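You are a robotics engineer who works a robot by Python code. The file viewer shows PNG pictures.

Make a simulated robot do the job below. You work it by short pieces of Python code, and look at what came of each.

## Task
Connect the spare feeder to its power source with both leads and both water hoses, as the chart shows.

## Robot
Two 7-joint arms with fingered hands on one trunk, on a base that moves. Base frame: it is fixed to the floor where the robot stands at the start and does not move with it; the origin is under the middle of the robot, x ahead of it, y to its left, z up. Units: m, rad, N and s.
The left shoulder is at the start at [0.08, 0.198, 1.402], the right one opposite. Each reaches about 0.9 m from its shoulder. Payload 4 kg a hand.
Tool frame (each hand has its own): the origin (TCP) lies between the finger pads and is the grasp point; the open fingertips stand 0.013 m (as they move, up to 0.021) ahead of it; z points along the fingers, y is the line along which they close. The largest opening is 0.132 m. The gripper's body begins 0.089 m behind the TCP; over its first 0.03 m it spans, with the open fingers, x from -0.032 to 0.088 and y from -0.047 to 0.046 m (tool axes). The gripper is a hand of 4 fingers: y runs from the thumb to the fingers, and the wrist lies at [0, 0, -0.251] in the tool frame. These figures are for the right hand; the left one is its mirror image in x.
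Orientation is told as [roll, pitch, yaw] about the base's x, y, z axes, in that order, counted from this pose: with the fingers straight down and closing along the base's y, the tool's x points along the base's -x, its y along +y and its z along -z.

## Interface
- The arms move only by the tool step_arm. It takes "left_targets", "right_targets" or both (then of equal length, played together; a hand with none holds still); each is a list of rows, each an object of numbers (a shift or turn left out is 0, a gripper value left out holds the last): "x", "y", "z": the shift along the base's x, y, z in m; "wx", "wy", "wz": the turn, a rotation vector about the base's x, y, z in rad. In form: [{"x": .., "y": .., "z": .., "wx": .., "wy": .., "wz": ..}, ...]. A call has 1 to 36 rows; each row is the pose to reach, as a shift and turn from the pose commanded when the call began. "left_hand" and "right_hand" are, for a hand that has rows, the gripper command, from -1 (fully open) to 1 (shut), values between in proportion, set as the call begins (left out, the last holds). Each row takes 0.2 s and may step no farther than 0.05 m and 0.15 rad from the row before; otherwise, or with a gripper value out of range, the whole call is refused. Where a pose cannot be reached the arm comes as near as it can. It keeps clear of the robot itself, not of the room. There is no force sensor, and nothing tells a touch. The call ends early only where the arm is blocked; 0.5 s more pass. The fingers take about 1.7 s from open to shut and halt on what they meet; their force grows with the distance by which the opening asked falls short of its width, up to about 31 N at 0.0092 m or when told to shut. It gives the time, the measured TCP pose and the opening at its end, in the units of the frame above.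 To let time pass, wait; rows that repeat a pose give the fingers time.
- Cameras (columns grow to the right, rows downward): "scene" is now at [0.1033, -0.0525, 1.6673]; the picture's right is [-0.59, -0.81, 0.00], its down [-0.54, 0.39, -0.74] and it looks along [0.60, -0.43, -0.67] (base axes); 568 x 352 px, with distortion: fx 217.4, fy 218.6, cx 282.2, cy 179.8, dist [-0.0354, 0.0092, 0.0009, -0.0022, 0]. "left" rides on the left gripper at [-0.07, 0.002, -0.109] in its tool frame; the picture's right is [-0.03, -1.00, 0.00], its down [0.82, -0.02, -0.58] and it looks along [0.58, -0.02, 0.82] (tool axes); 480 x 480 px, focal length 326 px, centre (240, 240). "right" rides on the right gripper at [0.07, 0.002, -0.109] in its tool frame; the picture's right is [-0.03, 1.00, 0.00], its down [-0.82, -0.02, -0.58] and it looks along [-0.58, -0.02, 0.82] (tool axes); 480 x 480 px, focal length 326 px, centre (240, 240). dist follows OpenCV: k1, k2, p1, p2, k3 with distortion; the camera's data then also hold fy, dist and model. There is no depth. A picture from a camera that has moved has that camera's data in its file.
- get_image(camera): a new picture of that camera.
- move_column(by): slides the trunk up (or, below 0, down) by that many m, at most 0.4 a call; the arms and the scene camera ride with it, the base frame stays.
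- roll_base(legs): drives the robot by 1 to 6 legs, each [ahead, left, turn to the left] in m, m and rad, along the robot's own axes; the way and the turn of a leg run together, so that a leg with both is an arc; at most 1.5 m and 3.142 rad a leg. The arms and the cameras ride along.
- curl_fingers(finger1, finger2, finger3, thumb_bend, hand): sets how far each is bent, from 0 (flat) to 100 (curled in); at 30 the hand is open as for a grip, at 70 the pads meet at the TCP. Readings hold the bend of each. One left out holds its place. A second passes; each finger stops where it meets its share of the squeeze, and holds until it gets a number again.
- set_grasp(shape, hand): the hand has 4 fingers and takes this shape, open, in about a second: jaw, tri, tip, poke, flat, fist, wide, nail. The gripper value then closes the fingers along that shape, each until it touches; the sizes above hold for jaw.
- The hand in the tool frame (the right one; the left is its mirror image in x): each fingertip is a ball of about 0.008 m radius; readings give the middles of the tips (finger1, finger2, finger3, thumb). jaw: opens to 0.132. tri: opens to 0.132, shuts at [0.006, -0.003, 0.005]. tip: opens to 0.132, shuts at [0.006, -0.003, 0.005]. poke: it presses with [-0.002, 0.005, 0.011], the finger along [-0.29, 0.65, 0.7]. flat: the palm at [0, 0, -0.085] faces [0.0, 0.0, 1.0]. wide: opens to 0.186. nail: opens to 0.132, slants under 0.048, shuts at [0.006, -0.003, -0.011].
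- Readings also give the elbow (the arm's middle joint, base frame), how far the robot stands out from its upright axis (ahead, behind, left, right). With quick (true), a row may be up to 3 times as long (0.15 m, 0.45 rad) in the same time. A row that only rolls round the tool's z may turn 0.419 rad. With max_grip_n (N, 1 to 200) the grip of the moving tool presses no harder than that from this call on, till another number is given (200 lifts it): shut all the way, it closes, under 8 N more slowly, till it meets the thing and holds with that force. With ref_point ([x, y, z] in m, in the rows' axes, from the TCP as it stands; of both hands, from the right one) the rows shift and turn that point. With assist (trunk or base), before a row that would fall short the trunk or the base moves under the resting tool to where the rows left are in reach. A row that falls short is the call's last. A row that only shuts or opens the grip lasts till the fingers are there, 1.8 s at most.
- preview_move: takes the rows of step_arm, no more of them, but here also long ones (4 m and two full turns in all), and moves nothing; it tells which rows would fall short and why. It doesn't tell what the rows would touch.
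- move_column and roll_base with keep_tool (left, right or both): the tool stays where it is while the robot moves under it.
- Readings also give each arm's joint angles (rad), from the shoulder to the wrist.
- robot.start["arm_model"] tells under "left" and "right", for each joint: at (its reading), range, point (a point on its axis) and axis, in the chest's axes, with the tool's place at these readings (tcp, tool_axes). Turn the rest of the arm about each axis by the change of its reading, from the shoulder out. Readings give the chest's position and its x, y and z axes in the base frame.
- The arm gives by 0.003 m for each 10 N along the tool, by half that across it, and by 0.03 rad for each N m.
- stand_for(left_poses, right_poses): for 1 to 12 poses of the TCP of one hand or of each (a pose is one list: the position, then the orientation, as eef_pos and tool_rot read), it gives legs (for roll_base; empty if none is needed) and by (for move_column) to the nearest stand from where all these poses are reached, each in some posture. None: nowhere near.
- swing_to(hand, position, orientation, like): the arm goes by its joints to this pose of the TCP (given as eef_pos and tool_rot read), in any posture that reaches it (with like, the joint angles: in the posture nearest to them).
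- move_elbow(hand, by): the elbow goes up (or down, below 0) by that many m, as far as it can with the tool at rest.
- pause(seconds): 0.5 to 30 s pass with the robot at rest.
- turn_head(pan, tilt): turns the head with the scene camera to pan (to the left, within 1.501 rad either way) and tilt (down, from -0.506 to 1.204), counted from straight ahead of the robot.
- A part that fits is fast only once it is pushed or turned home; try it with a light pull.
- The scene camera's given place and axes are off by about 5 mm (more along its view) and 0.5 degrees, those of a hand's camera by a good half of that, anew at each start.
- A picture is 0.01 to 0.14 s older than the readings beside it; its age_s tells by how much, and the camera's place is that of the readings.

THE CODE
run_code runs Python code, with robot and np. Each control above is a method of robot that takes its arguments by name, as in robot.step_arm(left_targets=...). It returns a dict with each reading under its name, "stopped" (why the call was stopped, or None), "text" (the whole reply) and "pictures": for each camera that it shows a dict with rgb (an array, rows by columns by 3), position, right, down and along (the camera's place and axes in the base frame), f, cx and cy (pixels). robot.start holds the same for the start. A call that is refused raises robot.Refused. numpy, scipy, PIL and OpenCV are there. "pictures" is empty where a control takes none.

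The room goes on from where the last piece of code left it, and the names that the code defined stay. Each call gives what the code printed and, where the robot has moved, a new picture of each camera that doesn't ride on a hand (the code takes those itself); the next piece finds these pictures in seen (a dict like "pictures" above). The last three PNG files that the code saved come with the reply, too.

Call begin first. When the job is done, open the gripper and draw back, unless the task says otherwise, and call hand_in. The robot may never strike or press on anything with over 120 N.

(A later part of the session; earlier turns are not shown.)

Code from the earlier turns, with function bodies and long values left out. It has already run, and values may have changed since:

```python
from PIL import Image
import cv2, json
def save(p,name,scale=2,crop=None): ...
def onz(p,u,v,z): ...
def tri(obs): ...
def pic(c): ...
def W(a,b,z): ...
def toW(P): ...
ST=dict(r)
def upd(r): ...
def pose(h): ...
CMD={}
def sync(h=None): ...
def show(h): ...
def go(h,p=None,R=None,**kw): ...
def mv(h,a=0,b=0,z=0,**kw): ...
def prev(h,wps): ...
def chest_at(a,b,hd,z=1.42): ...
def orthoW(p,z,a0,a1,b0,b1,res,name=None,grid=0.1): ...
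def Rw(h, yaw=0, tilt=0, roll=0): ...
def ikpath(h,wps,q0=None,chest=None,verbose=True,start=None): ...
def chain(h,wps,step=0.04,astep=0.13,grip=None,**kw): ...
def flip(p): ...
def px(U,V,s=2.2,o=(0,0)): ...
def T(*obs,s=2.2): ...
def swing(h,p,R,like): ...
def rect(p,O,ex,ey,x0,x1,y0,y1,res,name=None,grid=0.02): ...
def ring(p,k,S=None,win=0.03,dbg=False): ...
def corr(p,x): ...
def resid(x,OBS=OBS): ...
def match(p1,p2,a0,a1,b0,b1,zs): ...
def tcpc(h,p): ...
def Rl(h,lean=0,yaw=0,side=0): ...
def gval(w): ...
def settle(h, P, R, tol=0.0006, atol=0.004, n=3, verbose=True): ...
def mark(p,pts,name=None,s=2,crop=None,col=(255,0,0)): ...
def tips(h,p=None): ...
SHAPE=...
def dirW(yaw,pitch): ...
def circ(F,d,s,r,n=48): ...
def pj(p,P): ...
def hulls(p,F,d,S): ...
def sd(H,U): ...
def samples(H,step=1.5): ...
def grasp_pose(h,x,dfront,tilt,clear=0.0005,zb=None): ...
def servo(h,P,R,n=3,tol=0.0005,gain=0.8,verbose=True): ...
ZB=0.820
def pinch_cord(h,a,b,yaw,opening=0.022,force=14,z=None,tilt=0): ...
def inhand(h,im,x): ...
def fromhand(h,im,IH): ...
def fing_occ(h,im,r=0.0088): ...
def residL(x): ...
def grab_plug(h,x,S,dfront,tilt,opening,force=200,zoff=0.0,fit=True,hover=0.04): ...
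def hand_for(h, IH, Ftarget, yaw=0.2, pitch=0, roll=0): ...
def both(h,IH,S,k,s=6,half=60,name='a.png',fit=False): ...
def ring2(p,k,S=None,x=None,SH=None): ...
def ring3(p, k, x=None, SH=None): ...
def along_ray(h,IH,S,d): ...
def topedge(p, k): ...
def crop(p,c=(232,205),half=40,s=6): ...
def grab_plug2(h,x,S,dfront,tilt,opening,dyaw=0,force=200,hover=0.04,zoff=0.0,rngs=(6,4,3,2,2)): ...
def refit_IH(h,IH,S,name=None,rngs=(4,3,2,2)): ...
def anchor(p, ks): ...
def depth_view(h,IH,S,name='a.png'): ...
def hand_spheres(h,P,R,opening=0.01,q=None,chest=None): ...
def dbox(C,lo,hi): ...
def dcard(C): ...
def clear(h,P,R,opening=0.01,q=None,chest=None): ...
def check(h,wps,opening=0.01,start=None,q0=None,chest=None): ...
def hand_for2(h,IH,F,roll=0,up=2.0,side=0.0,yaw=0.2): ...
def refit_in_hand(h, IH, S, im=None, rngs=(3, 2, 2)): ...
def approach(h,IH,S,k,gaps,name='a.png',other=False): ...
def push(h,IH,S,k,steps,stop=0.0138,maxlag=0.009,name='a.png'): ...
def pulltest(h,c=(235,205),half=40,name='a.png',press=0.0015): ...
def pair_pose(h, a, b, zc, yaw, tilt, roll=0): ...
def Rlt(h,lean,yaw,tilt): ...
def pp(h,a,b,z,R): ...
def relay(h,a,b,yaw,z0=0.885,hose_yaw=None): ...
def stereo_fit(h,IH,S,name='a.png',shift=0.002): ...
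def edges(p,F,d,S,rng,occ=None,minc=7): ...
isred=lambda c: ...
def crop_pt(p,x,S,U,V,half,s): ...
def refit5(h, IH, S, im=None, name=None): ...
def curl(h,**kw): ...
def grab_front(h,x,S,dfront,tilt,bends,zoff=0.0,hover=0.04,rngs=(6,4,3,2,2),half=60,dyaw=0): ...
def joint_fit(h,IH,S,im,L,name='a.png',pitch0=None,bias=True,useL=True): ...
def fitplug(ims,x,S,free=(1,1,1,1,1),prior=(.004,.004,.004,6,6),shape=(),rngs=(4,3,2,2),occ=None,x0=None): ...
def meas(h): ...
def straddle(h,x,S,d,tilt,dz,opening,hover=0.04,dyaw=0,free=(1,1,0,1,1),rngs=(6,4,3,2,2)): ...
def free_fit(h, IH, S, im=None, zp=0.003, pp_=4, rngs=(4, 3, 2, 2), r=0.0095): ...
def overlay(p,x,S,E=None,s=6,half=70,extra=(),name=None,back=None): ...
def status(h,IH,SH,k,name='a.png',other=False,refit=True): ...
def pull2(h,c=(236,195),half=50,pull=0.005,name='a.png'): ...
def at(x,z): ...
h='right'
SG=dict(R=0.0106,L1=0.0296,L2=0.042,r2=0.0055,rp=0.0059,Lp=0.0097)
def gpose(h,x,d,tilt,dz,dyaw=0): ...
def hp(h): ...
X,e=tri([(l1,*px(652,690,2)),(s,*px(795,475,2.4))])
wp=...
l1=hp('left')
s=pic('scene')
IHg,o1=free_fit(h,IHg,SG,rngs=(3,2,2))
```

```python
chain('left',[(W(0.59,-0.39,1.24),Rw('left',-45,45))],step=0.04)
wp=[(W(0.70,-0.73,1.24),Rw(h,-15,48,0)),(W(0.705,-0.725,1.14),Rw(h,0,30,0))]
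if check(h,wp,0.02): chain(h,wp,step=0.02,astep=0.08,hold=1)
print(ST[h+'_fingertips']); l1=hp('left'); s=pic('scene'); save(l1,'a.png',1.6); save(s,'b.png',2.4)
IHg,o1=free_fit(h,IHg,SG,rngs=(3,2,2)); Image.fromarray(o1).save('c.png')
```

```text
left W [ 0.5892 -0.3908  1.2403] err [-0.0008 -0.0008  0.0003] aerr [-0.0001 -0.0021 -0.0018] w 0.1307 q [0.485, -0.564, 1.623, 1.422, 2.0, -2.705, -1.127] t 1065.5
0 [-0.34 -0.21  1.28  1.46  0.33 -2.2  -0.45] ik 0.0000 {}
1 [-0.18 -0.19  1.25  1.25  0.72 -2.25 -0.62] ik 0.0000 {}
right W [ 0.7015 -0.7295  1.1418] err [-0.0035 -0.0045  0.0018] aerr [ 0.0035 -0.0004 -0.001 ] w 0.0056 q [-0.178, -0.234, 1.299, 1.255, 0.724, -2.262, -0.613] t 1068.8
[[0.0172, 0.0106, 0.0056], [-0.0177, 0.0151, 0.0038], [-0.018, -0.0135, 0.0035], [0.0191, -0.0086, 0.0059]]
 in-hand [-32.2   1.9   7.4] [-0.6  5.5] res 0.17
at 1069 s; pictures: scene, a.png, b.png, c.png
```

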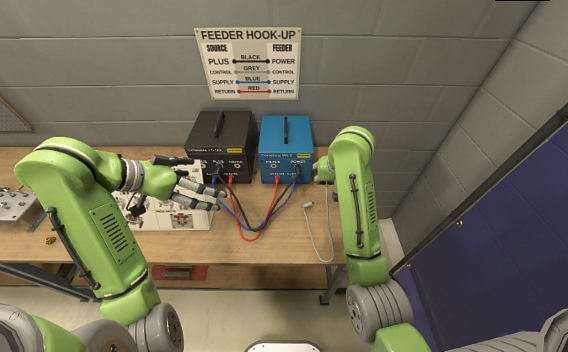

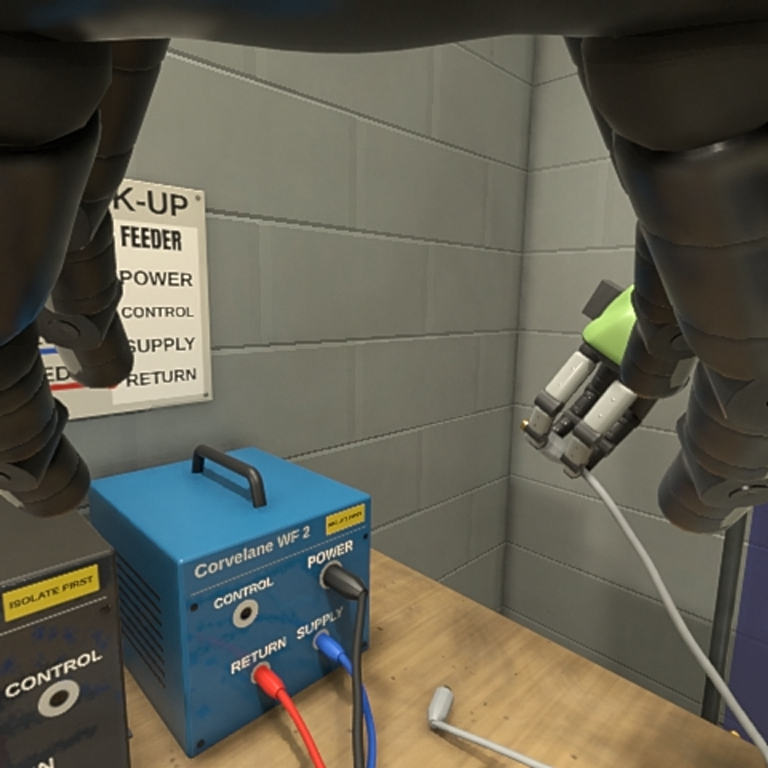

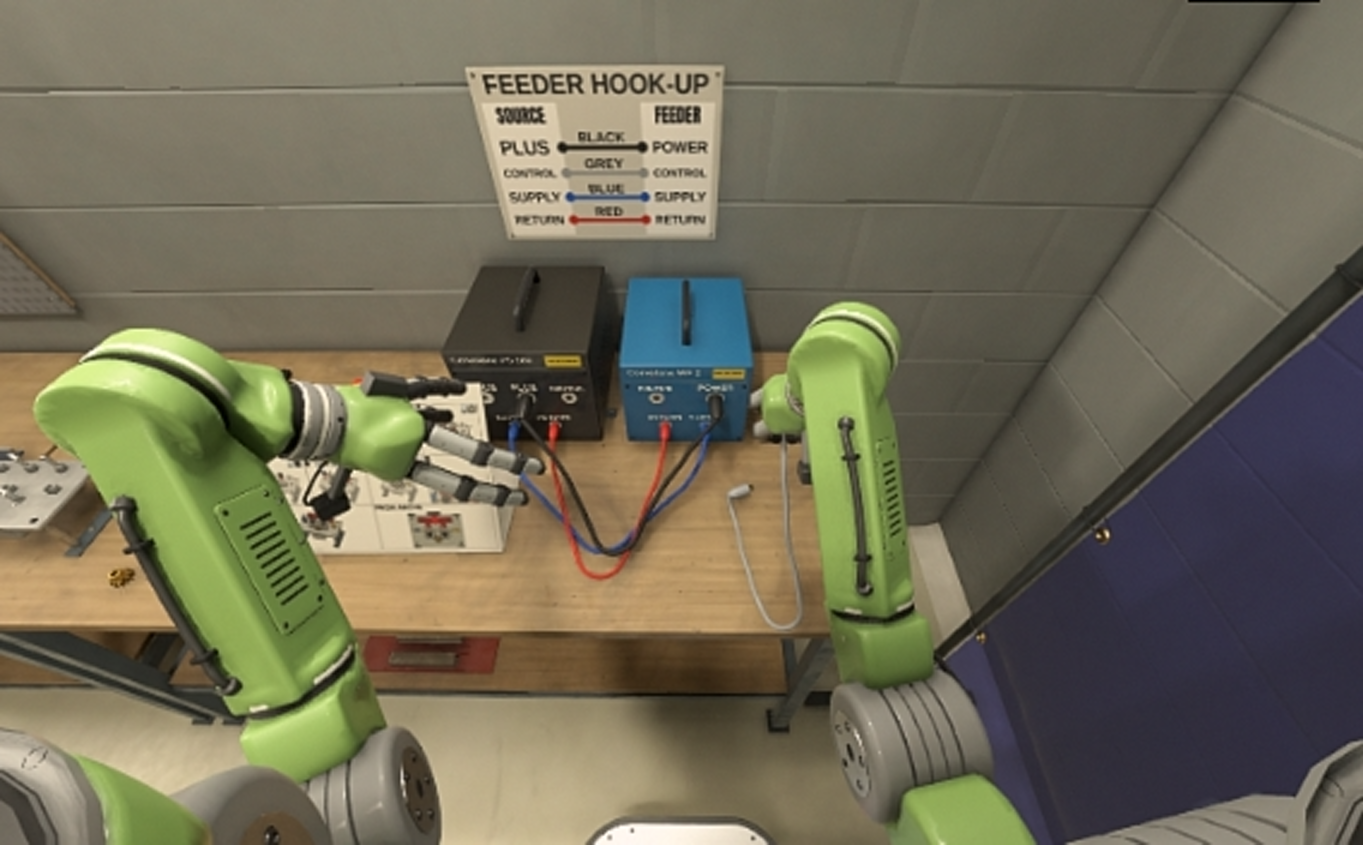

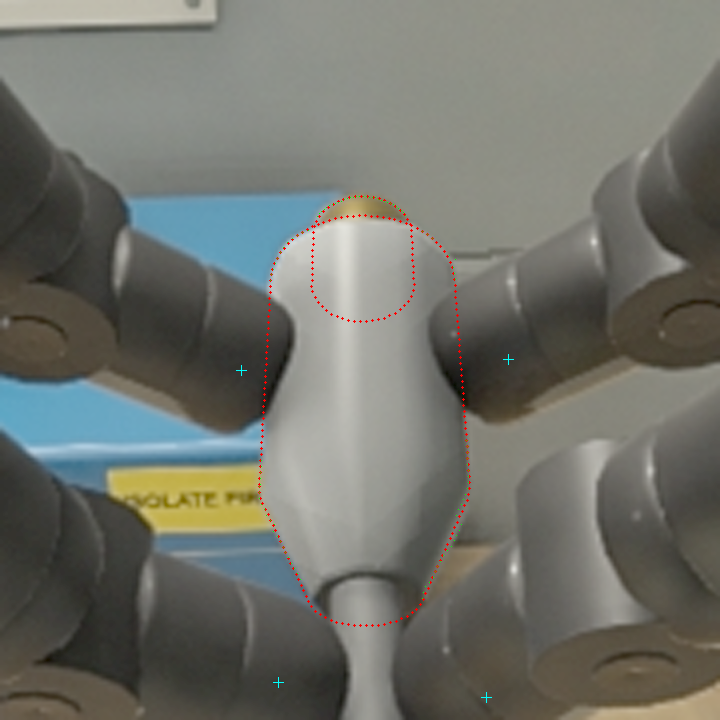

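```python
r=upd(robot.roll_base(legs=[[0.122,0,0]])); sync(); r=upd(robot.move_column(by=-0.07)); sync(); print(toW(ST['chest position']),ST['robot x, y, heading'],ST[h+'_fingertips'],toW(pose(h)[0]),toW(pose('left')[0]))
wp=[(W(0.83,-0.79,0.97),Rw(h,0,15,0)),(W(0.835,-0.815,0.89),Rw(h,-3,7,0)),(W(0.835,-0.82,0.852),Rw(h,-3,5,0))]
if check(h,wp,0.02): chain(h,wp,step=0.02,astep=0.08,hold=2)
print(ST[h+'_fingertips']); save(hp('left'),'a.png',1.6); save(pic('scene'),'b.png',2.4); save(hp(h),'c.png',1.5)
```

```text
[ 0.2493 -0.5983  1.3257] [0.0262, -0.6485, -0.343] [[0.0172, 0.0106, 0.0056], [-0.0177, 0.0151, 0.0038], [-0.018, -0.0135, 0.0035], [0.0191, -0.0086, 0.0059]] [ 0.8226 -0.7284  1.072 ] [ 0.7108 -0.3918  1.1718]
0 [-0.01 -0.07  1.11  1.02  0.8  -2.24 -0.76] ik 0.0000 {}
1 [ 0.04  0.08  0.89  0.85  0.73 -2.12 -0.83] ik 0.0000 {'bench': (0.054, 'finger')}
2 [ 0.05  0.14  0.79  0.81  0.67 -2.02 -0.9 ] ik 0.0000 {'bench': (0.017, 'finger')}
right W [ 0.8363 -0.8209  0.8523] err [ 0.0013 -0.0009  0.0003] aerr [-0.0029  0.0014  0.0001] w 0.0056 q [0.047, 0.133, 0.822, 0.777, 0.67, -2.021, -0.888] t 1075.7
[[0.0172, 0.0106, 0.0056], [-0.0177, 0.0151, 0.0038], [-0.018, -0.0135, 0.0035], [0.0191, -0.0086, 0.0059]]
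at 1076 s; pictures: scene, a.png, b.png, c.png
```

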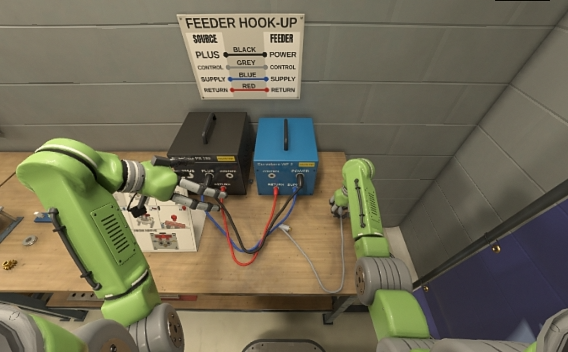

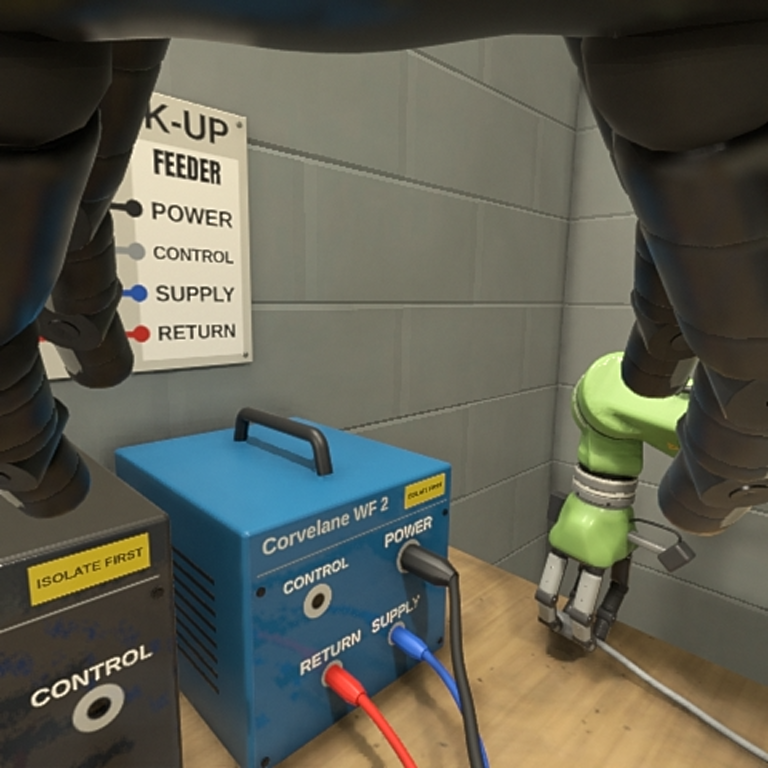

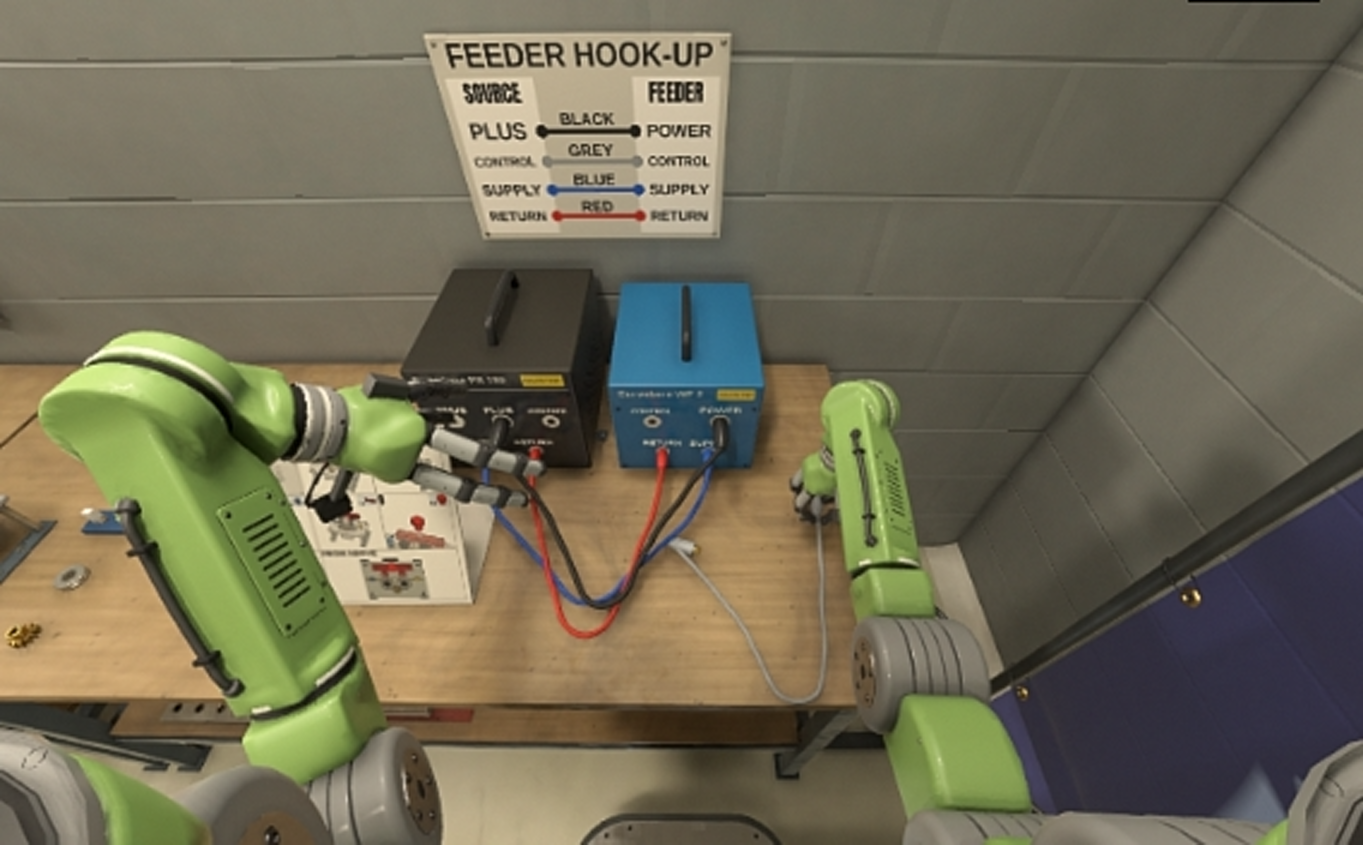

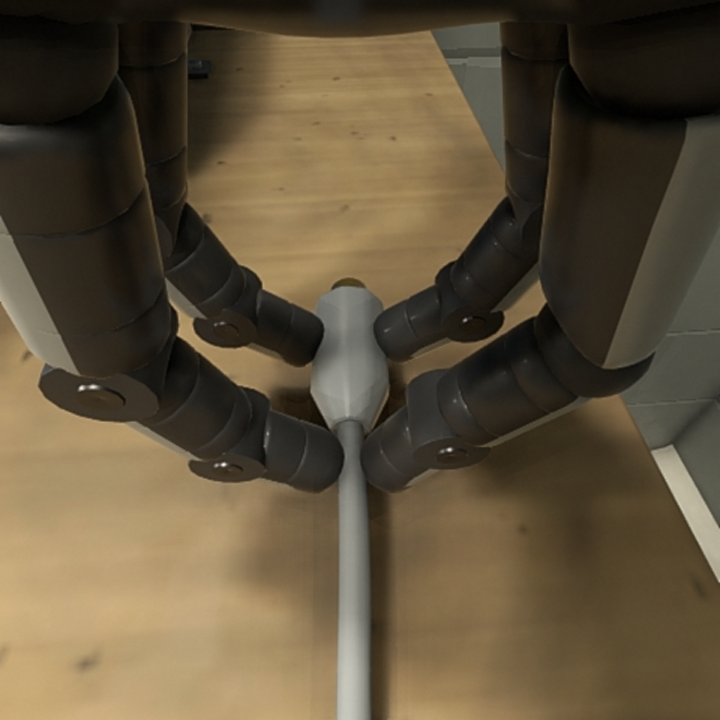

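```python
chain(h,[(W(0.835,-0.82,0.8385),Rw(h,-3,4,0))],step=0.004,hold=2); go(h,grip=gval(0.03),hold=3,quiet=True); o=hp(h)
wp=[(W(0.83,-0.82,0.89),Rw(h,-3,4,0)),(W(0.77,-0.70,0.95),Rw(h,25,6,0)),(W(0.745,-0.635,0.95),Rw(h,35,6,0))]
check(h,wp,0.08); chain(h,wp[:1],step=0.012,quiet=True); chain(h,wp[1:],step=0.025,grip=gval(0.08),hold=3)
a1=hp(h); save(a1,'a.png',2); orthoW(a1,ZB+0.008,0.62,0.86,-0.74,-0.50,0.00025,'b.png',grid=0.02); save(pic('scene'),'c.png',5,crop=(200,150,380,310))
```

```text
right W [ 0.8364 -0.8221  0.8403] err [ 0.0014 -0.0021  0.0018] aerr [-0.0033 -0.005   0.0001] w 0.0056 q [0.049, 0.143, 0.791, 0.766, 0.651, -1.988, -0.908] t 1076.9
0 [ 0.05  0.11  0.93  0.77  0.75 -2.16 -0.82] ik 0.0000 {'bench': (0.021, 'finger')}
1 [-0.19 -0.18  1.23  0.94  0.95 -2.42 -0.88] ik 0.0000 {}
2 [-0.35 -0.21  1.24  0.96  0.96 -2.43 -0.89] ik 0.0000 {}
right W [ 0.7442 -0.6369  0.9516] err [-0.0008 -0.0019  0.0016] aerr [-0.002  -0.0005 -0.0031] w 0.0809 q [-0.351, -0.218, 1.269, 0.955, 0.965, -2.443, -0.874] t 1082.5
at 1083 s; pictures: scene, a.png, b.png, c.png
```

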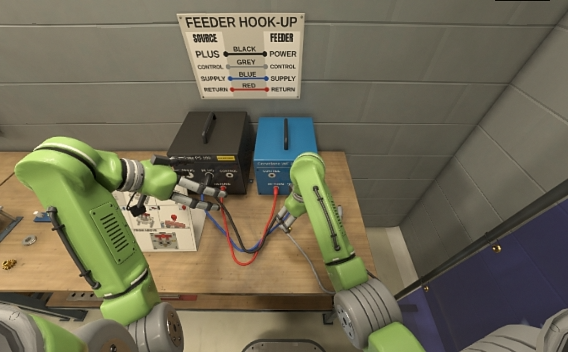

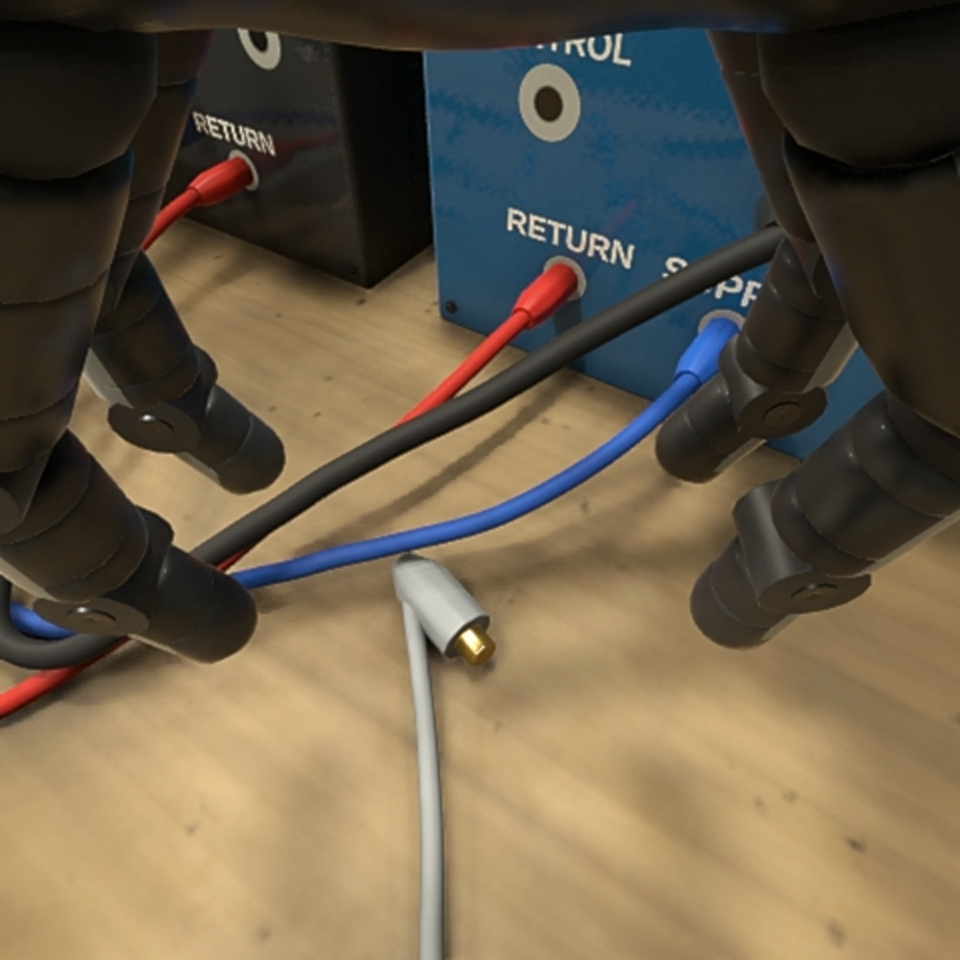

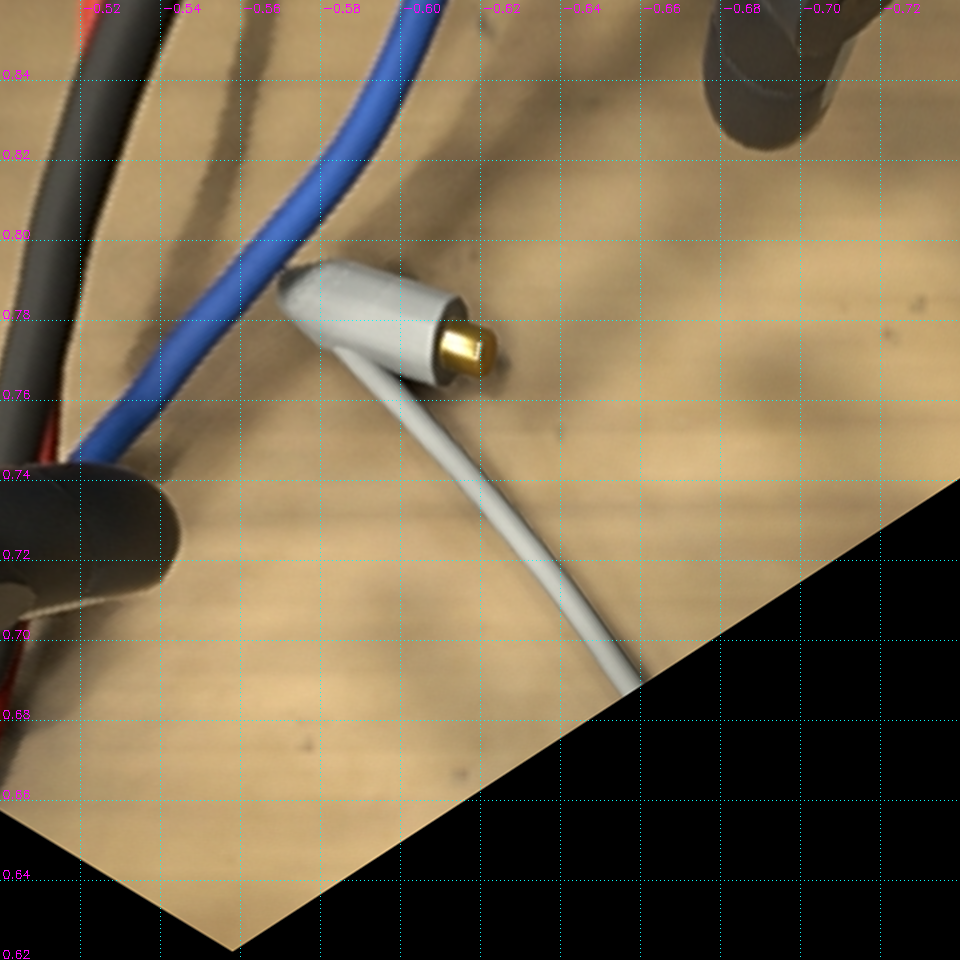

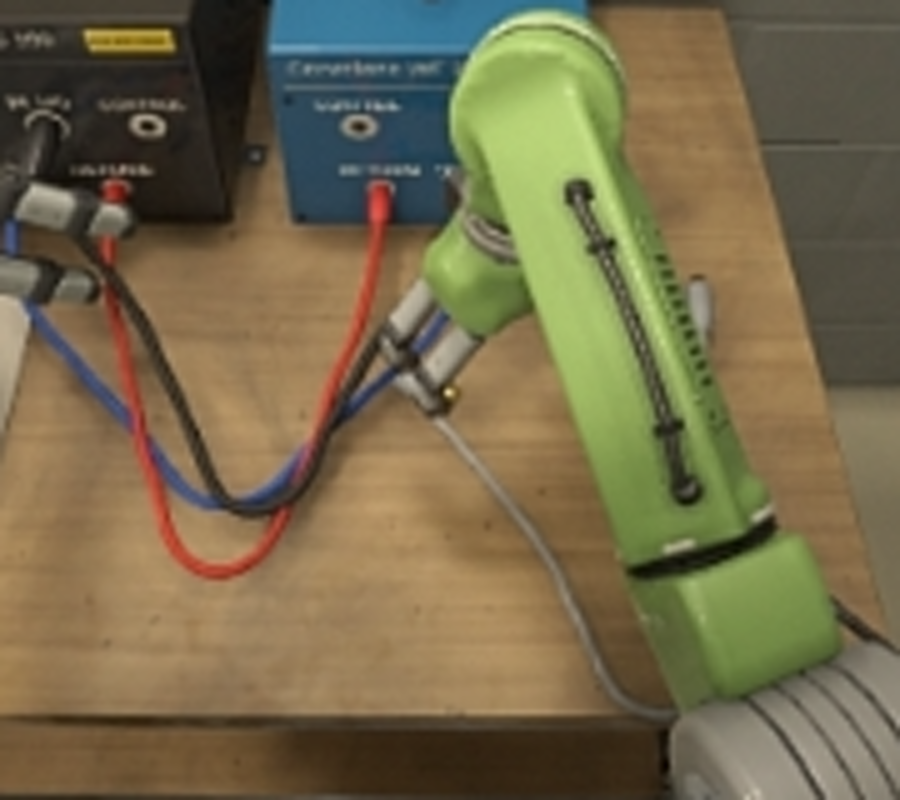

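```python
im=pinch_cord(h,0.727,-0.630,39,opening=0.02,force=14,z=ZB+0.012); o=[im]
chain(h,[(W(0.727,-0.630,0.837),Rw(h,39,0)),(W(0.692,-0.659,0.837),Rw(h,39,0))],step=0.004,hold=2); o.append(hp(h)); print(ST[h+'_fingertips'])
Image.fromarray(np.hstack([cv2.resize(p['rgb'],None,fx=1.5,fy=1.5,interpolation=cv2.INTER_CUBIC) for p in o])).save('a.png')
```

```text
right W [ 0.7278 -0.6299  0.834 ] err [0.0008 0.0001 0.002 ] aerr [ 0.0033 -0.0025 -0.0007] w 0.0197 q [-0.393, -0.133, 0.955, 0.941, 0.775, -2.194, -1.082] t 1086.4
[[0.0181, 0.0092, 0.0064], [-0.0181, 0.0097, 0.007], [-0.0176, -0.0094, 0.0069], [0.0175, -0.0073, 0.0064]]
right W [ 0.6921 -0.6585  0.8368] err [ 0.0001  0.0005 -0.0002] aerr [ 0.0027 -0.0017 -0.0007] w 0.0003 q [-0.358, -0.335, 1.052, 1.077, 0.808, -2.248, -1.082] t 1091.0
[[0.0181, 0.0075, 0.0074], [-0.0182, 0.0092, 0.0072], [-0.0191, -0.0094, 0.007], [0.0175, -0.0073, 0.0064]]
at 1091 s; pictures: scene, a.png
```

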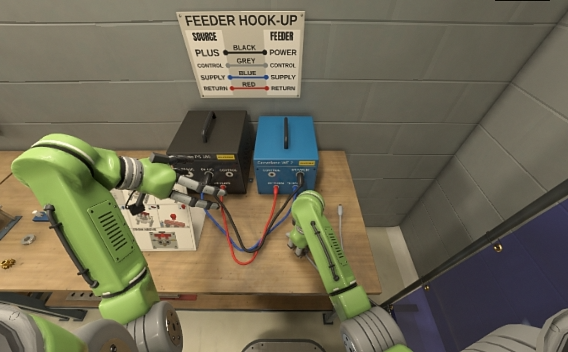

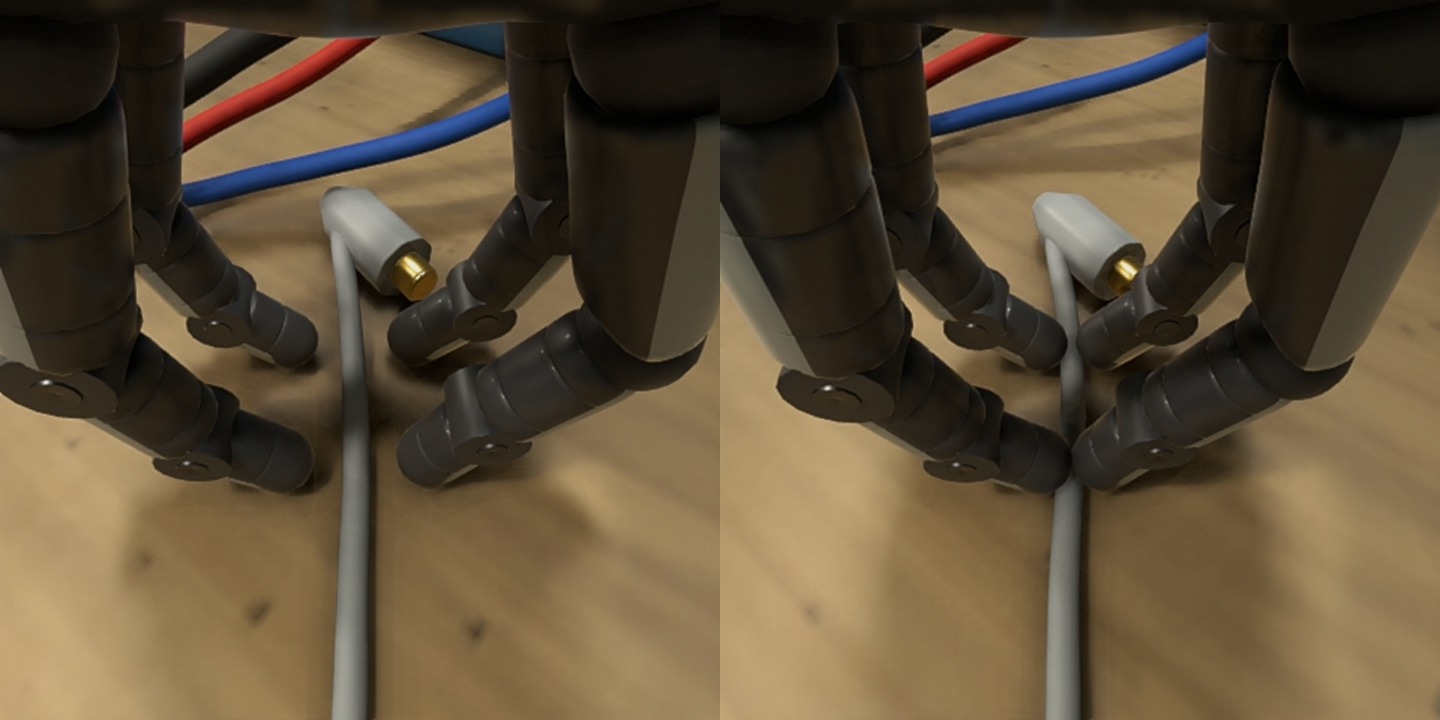

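```python
chain(h,[(W(0.705,-0.705,0.837),Rw(h,24,0))],step=0.005,astep=0.04,hold=2); o=[hp(h)]
go(h,grip=gval(0.016),hold=2,quiet=True,max_grip_n=200); im=hp(h); o.append(im)
orthoW(im,ZB+0.010,0.68,0.84,-0.76,-0.60,0.0002,'b.png',grid=0.02)
Image.fromarray(np.hstack([cv2.resize(p['rgb'],None,fx=1.5,fy=1.5,interpolation=cv2.INTER_CUBIC) for p in o])).save('a.png')
```

```text
right W [ 0.7057 -0.7048  0.8374] err [0.0007 0.0002 0.0004] aerr [ 0.0012 -0.0027  0.0031] w 0.0003 q [-0.236, -0.351, 1.079, 1.061, 0.799, -2.234, -0.956] t 1093.6
at 1095 s; pictures: scene, b.png, a.png
```

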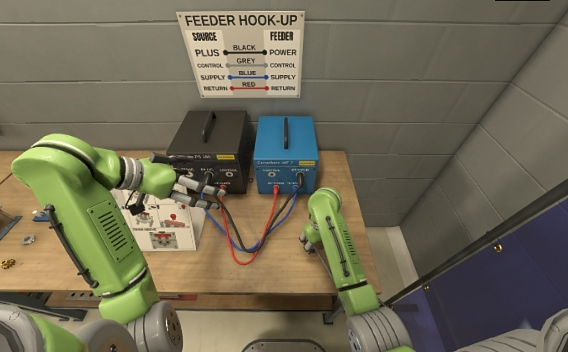

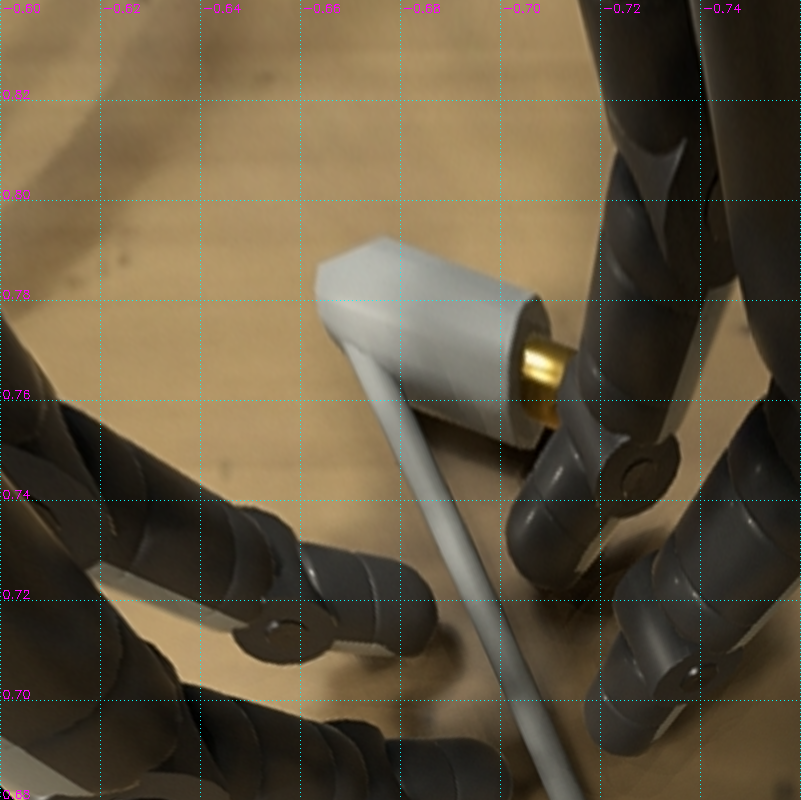

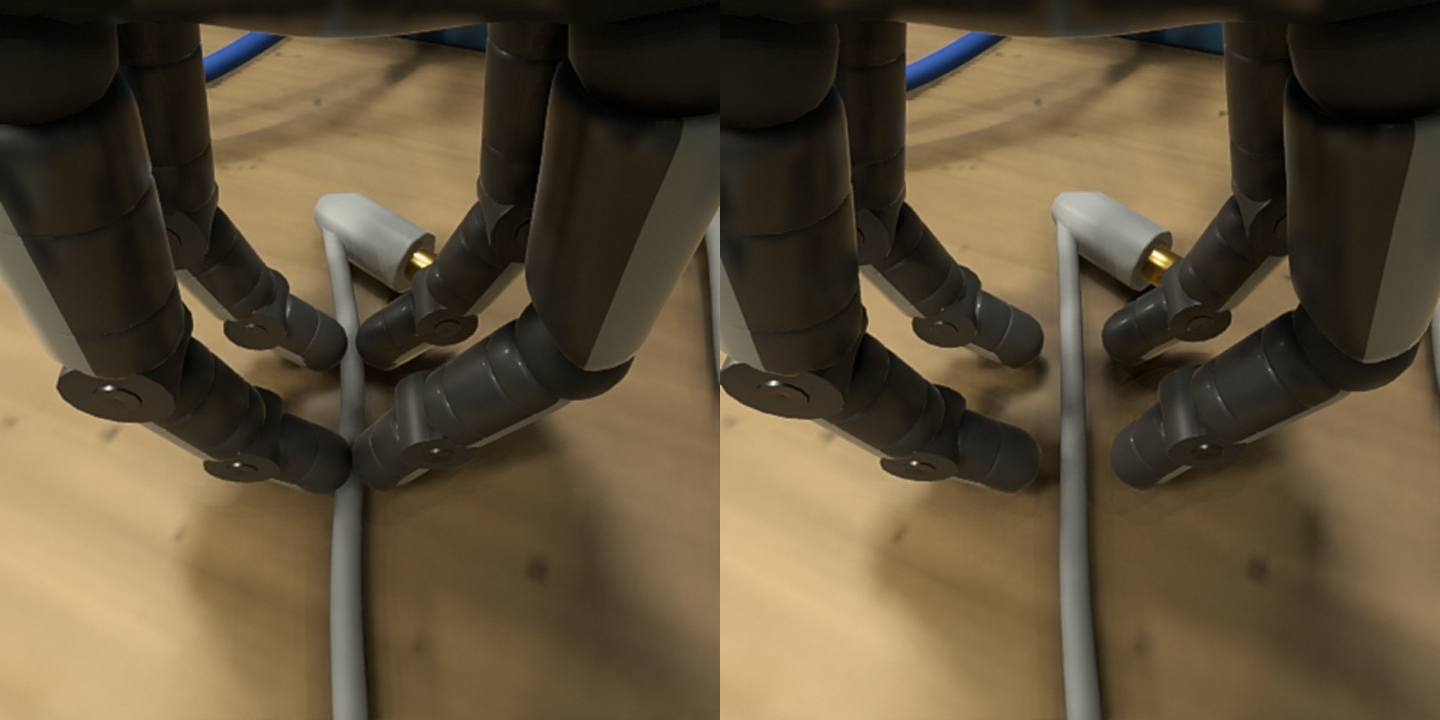

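```python
yaw=25; dv=np.array([np.cos(np.radians(yaw)),np.sin(np.radians(yaw)),0]); R=Rw(h,yaw,0); sw=np.array([0.780,-0.668,0])
def at(x,z): return (W(*(sw+dv*(x-0.018)+[0,0,z])),R)
chain(h,[at(-0.025,0.8365)],step=0.004,hold=1,quiet=True); o=[hp(h)]
go(h,grip=gval(0.03),hold=1,quiet=True)
chain(h,[at(0.0,0.8365)],step=0.004,hold=1,quiet=True); o.append(hp(h))
go(h,grip=gval(0.038),hold=1,quiet=True)
chain(h,[at(0.026,0.8365)],step=0.004,hold=2); o.append(hp(h))
Image.fromarray(np.hstack([p['rgb'] for p in o])).save('a.png')
```

```text
right W [ 0.7876 -0.663   0.8358] err [ 0.0004  0.0017 -0.0007] aerr [-0.0004  0.0009  0.0037] w 0.0391 q [-0.279, 0.075, 0.871, 0.766, 0.728, -2.119, -1.0] t 1103.3
at 1103 s; pictures: scene, a.png
```

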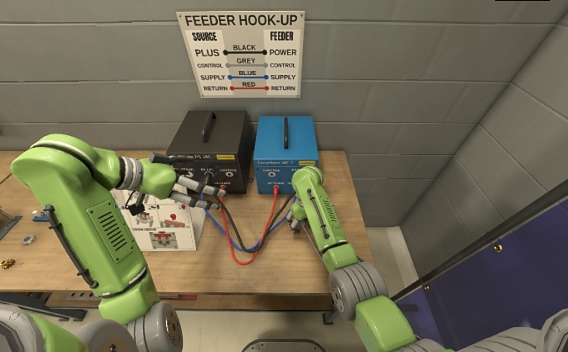

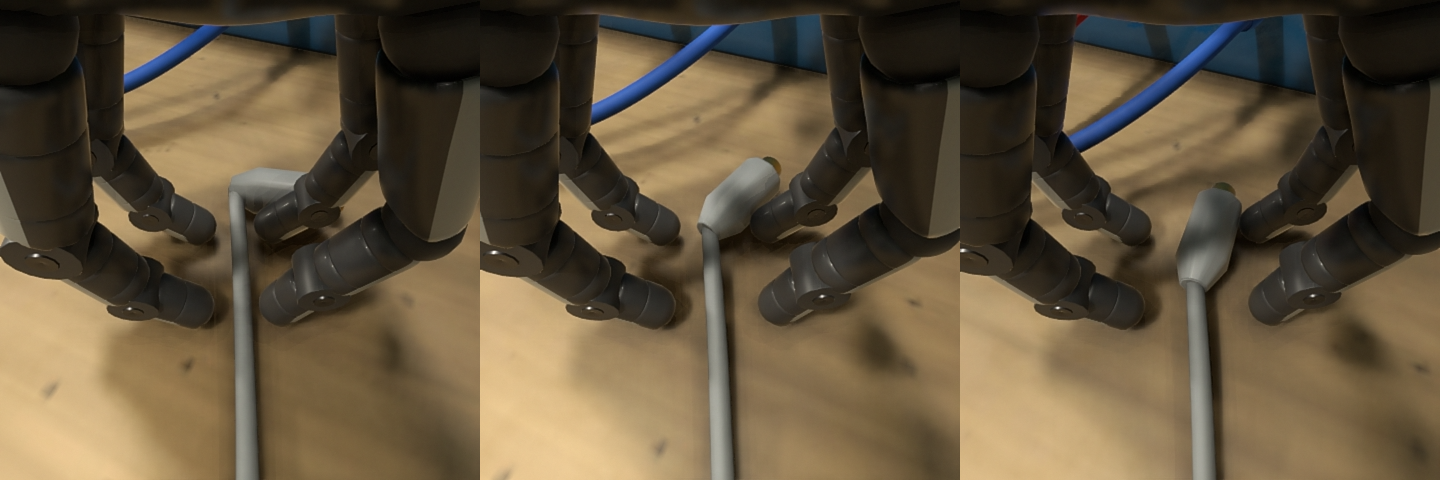

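```python
ROLL=0
for w in (0.032,0.026): go(h,grip=gval(w),hold=1,quiet=True)
im=hp(h); im['pin']=True; x=np.array([0.820,-0.650,0.8306,21,0])
x,_,e,E=fitplug([im],x,SG,free=(1,1,0,1,0),rngs=(8,6,4,3,2),occ=[fing_occ(h,im)]); print(x,e,inhand(h,im,x))
o0=overlay(im,x,SG,E[0],half=90,s=4,extra=tips(h,im))
IH,o1=free_fit(h,inhand(h,im,x),SG,im,rngs=(2,2,2)); Image.fromarray(np.hstack([o0,o1])).save('a.png')
```

```text
[ 0.8174 -0.6509  0.8306 19.951   0.    ] 0.43987350052407237 (array([-0.0323, -0.0003,  0.0055]), array([-0.9959, -0.0909, -0.0031]))
 in-hand [-30.1  -0.2   3.1] [-5.3  0.3] res 0.18
at 1105 s; pictures: scene, a.png
```

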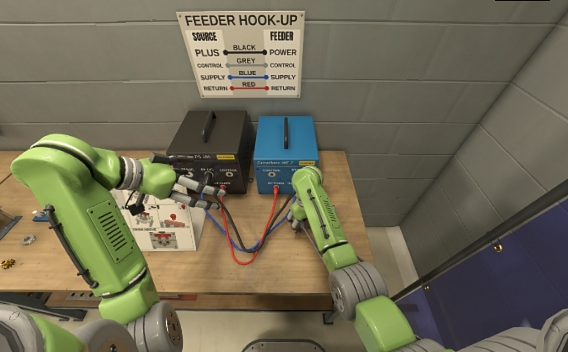

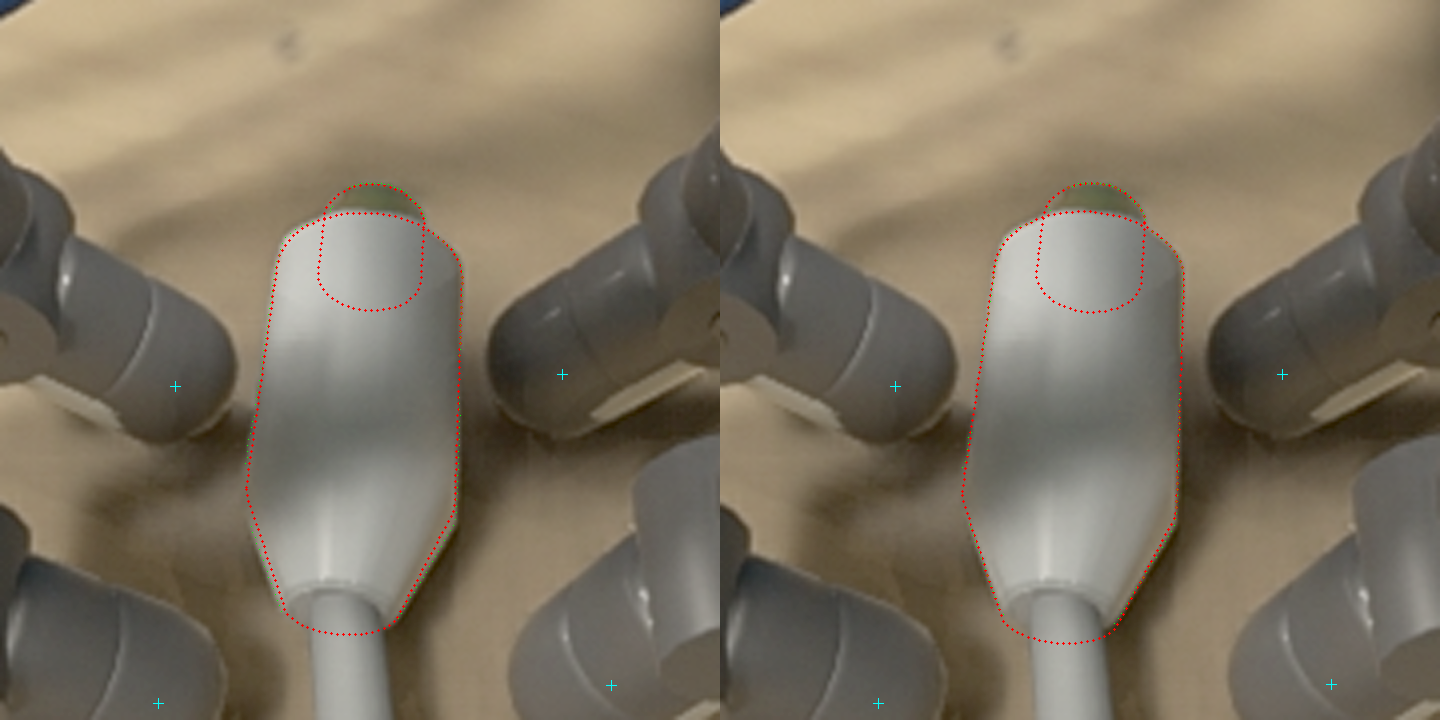

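```python
x,S1,e,E=fitplug([im],x,SG,free=(1,1,0,1,0),shape=('R','L1','L2','r2','rp','Lp'),rngs=(2,2,2),occ=[fing_occ(h,im)]); print(x,{k_:round(v,4) for k_,v in S1.items()},round(e,2))
P=CMD[h][0]-dirW(23,0)*0.0022+dirW(113,0)*0.0008+[0,0,-0.0032]
go(h,P,Rw(h,23,0.6),step=0.001,hold=4)
im=hp(h); im['pin']=True; x,_,e,E=fitplug([im],x,S1,free=(1,1,0,1,0),rngs=(4,3,2),occ=[fing_occ(h,im)])
x,S2,e,E=fitplug([im],x,S1,free=(1,1,0,1,0),shape=('R','L1','L2','r2','rp','Lp'),rngs=(2,2,2),occ=[fing_occ(h,im)]); print(x,{k_:round(v,4) for k_,v in S2.items()},round(e,2),inhand(h,im,x),[np.round(toW(t),4) for t in tips(h,im)])
overlay(im,x,S2,E[0],half=90,s=4,extra=tips(h,im),name='a.png');
```

```text
[ 0.8175 -0.6509  0.8306 19.831   0.    ] {'R': 0.0108, 'L1': 0.0312, 'L2': 0.0426, 'r2': 0.0055, 'rp': 0.0058, 'Lp': 0.0099} 0.13
right W [ 0.7871 -0.6641  0.8343] err [0.0022 0.0006 0.001 ] aerr [-0.005   0.0016  0.0025] w 0.026 q [-0.279, 0.059, 0.876, 0.777, 0.719, -2.107, -0.972] t 1107.2
[ 0.8175 -0.6512  0.8306 19.7761  0.    ] {'R': 0.0108, 'L1': 0.0312, 'L2': 0.0423, 'r2': 0.0056, 'rp': 0.0058, 'Lp': 0.0098} 0.11 (array([-0.0335,  0.0006,  0.0037]), array([-0.9983, -0.0593,  0.0052])) [array([ 0.7617, -0.6532,  0.8285]), array([ 0.7947, -0.6391,  0.8285]), array([ 0.8121, -0.6769,  0.8298]), array([ 0.7788, -0.6911,  0.8293])]
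at 1107 s; pictures: scene, a.png
```

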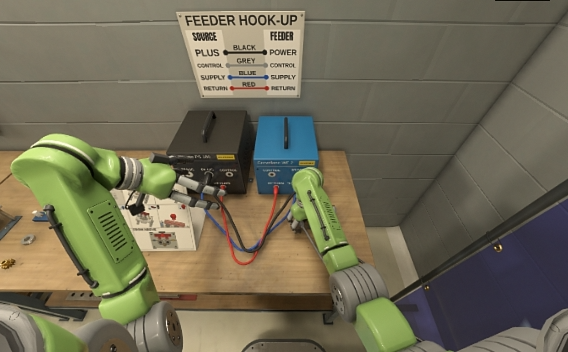

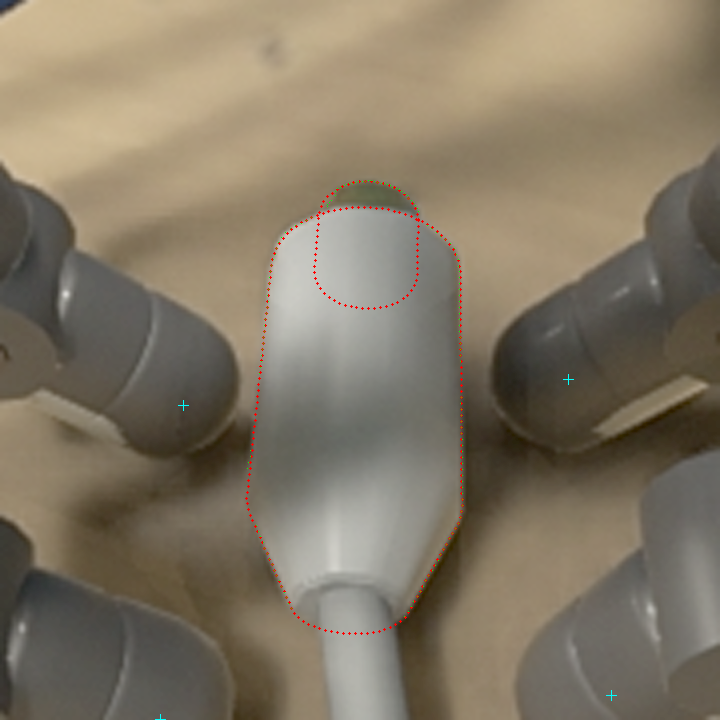

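```python
SG0=dict(SG); SG=dict(R=0.0108,L1=0.0312,L2=0.0424,r2=0.0056,rp=0.0058,Lp=0.0098); SHAPE['grey']=SG
IH=inhand(h,im,x)
go(h,grip=1,hold=4,max_grip_n=200); print(ST[h+'_fingertips'],ST[h+'_bend'])
mv(h,z=0.03,step=0.005,hold=3,quiet=True); print(ST[h+'_fingertips'])
IH=(np.array([-0.034,0.001,0.003]),np.array([-0.9998,0,-0.01])); IH,o2=free_fit(h,IH,SG,rngs=(4,3,2,2))
Image.fromarray(o2).save('a.png'); save(hp(h),'b.png',1.5)
```

```text
right W [ 0.7857 -0.665   0.8361] err [ 0.0008 -0.0003  0.0028] aerr [-0.0062  0.0044  0.0045] w 0.0016 q [-0.279, 0.063, 0.88, 0.773, 0.723, -2.112, -0.97] t 1108.7
[[0.0181, 0.0112, 0.0072], [-0.0181, 0.0183, 0.0056], [-0.018, -0.0169, 0.005], [0.0184, -0.008, 0.0069]] [67.0, 64.0, 65.0, 70.0]
[[0.0179, 0.0121, 0.007], [-0.0179, 0.0156, 0.0055], [-0.0175, -0.0139, 0.0049], [0.0184, -0.0068, 0.006]]
 in-hand [-34.4   1.1   4.1] [-2.1 -1.9] res 0.14
at 1111 s; pictures: scene, a.png, b.png
```

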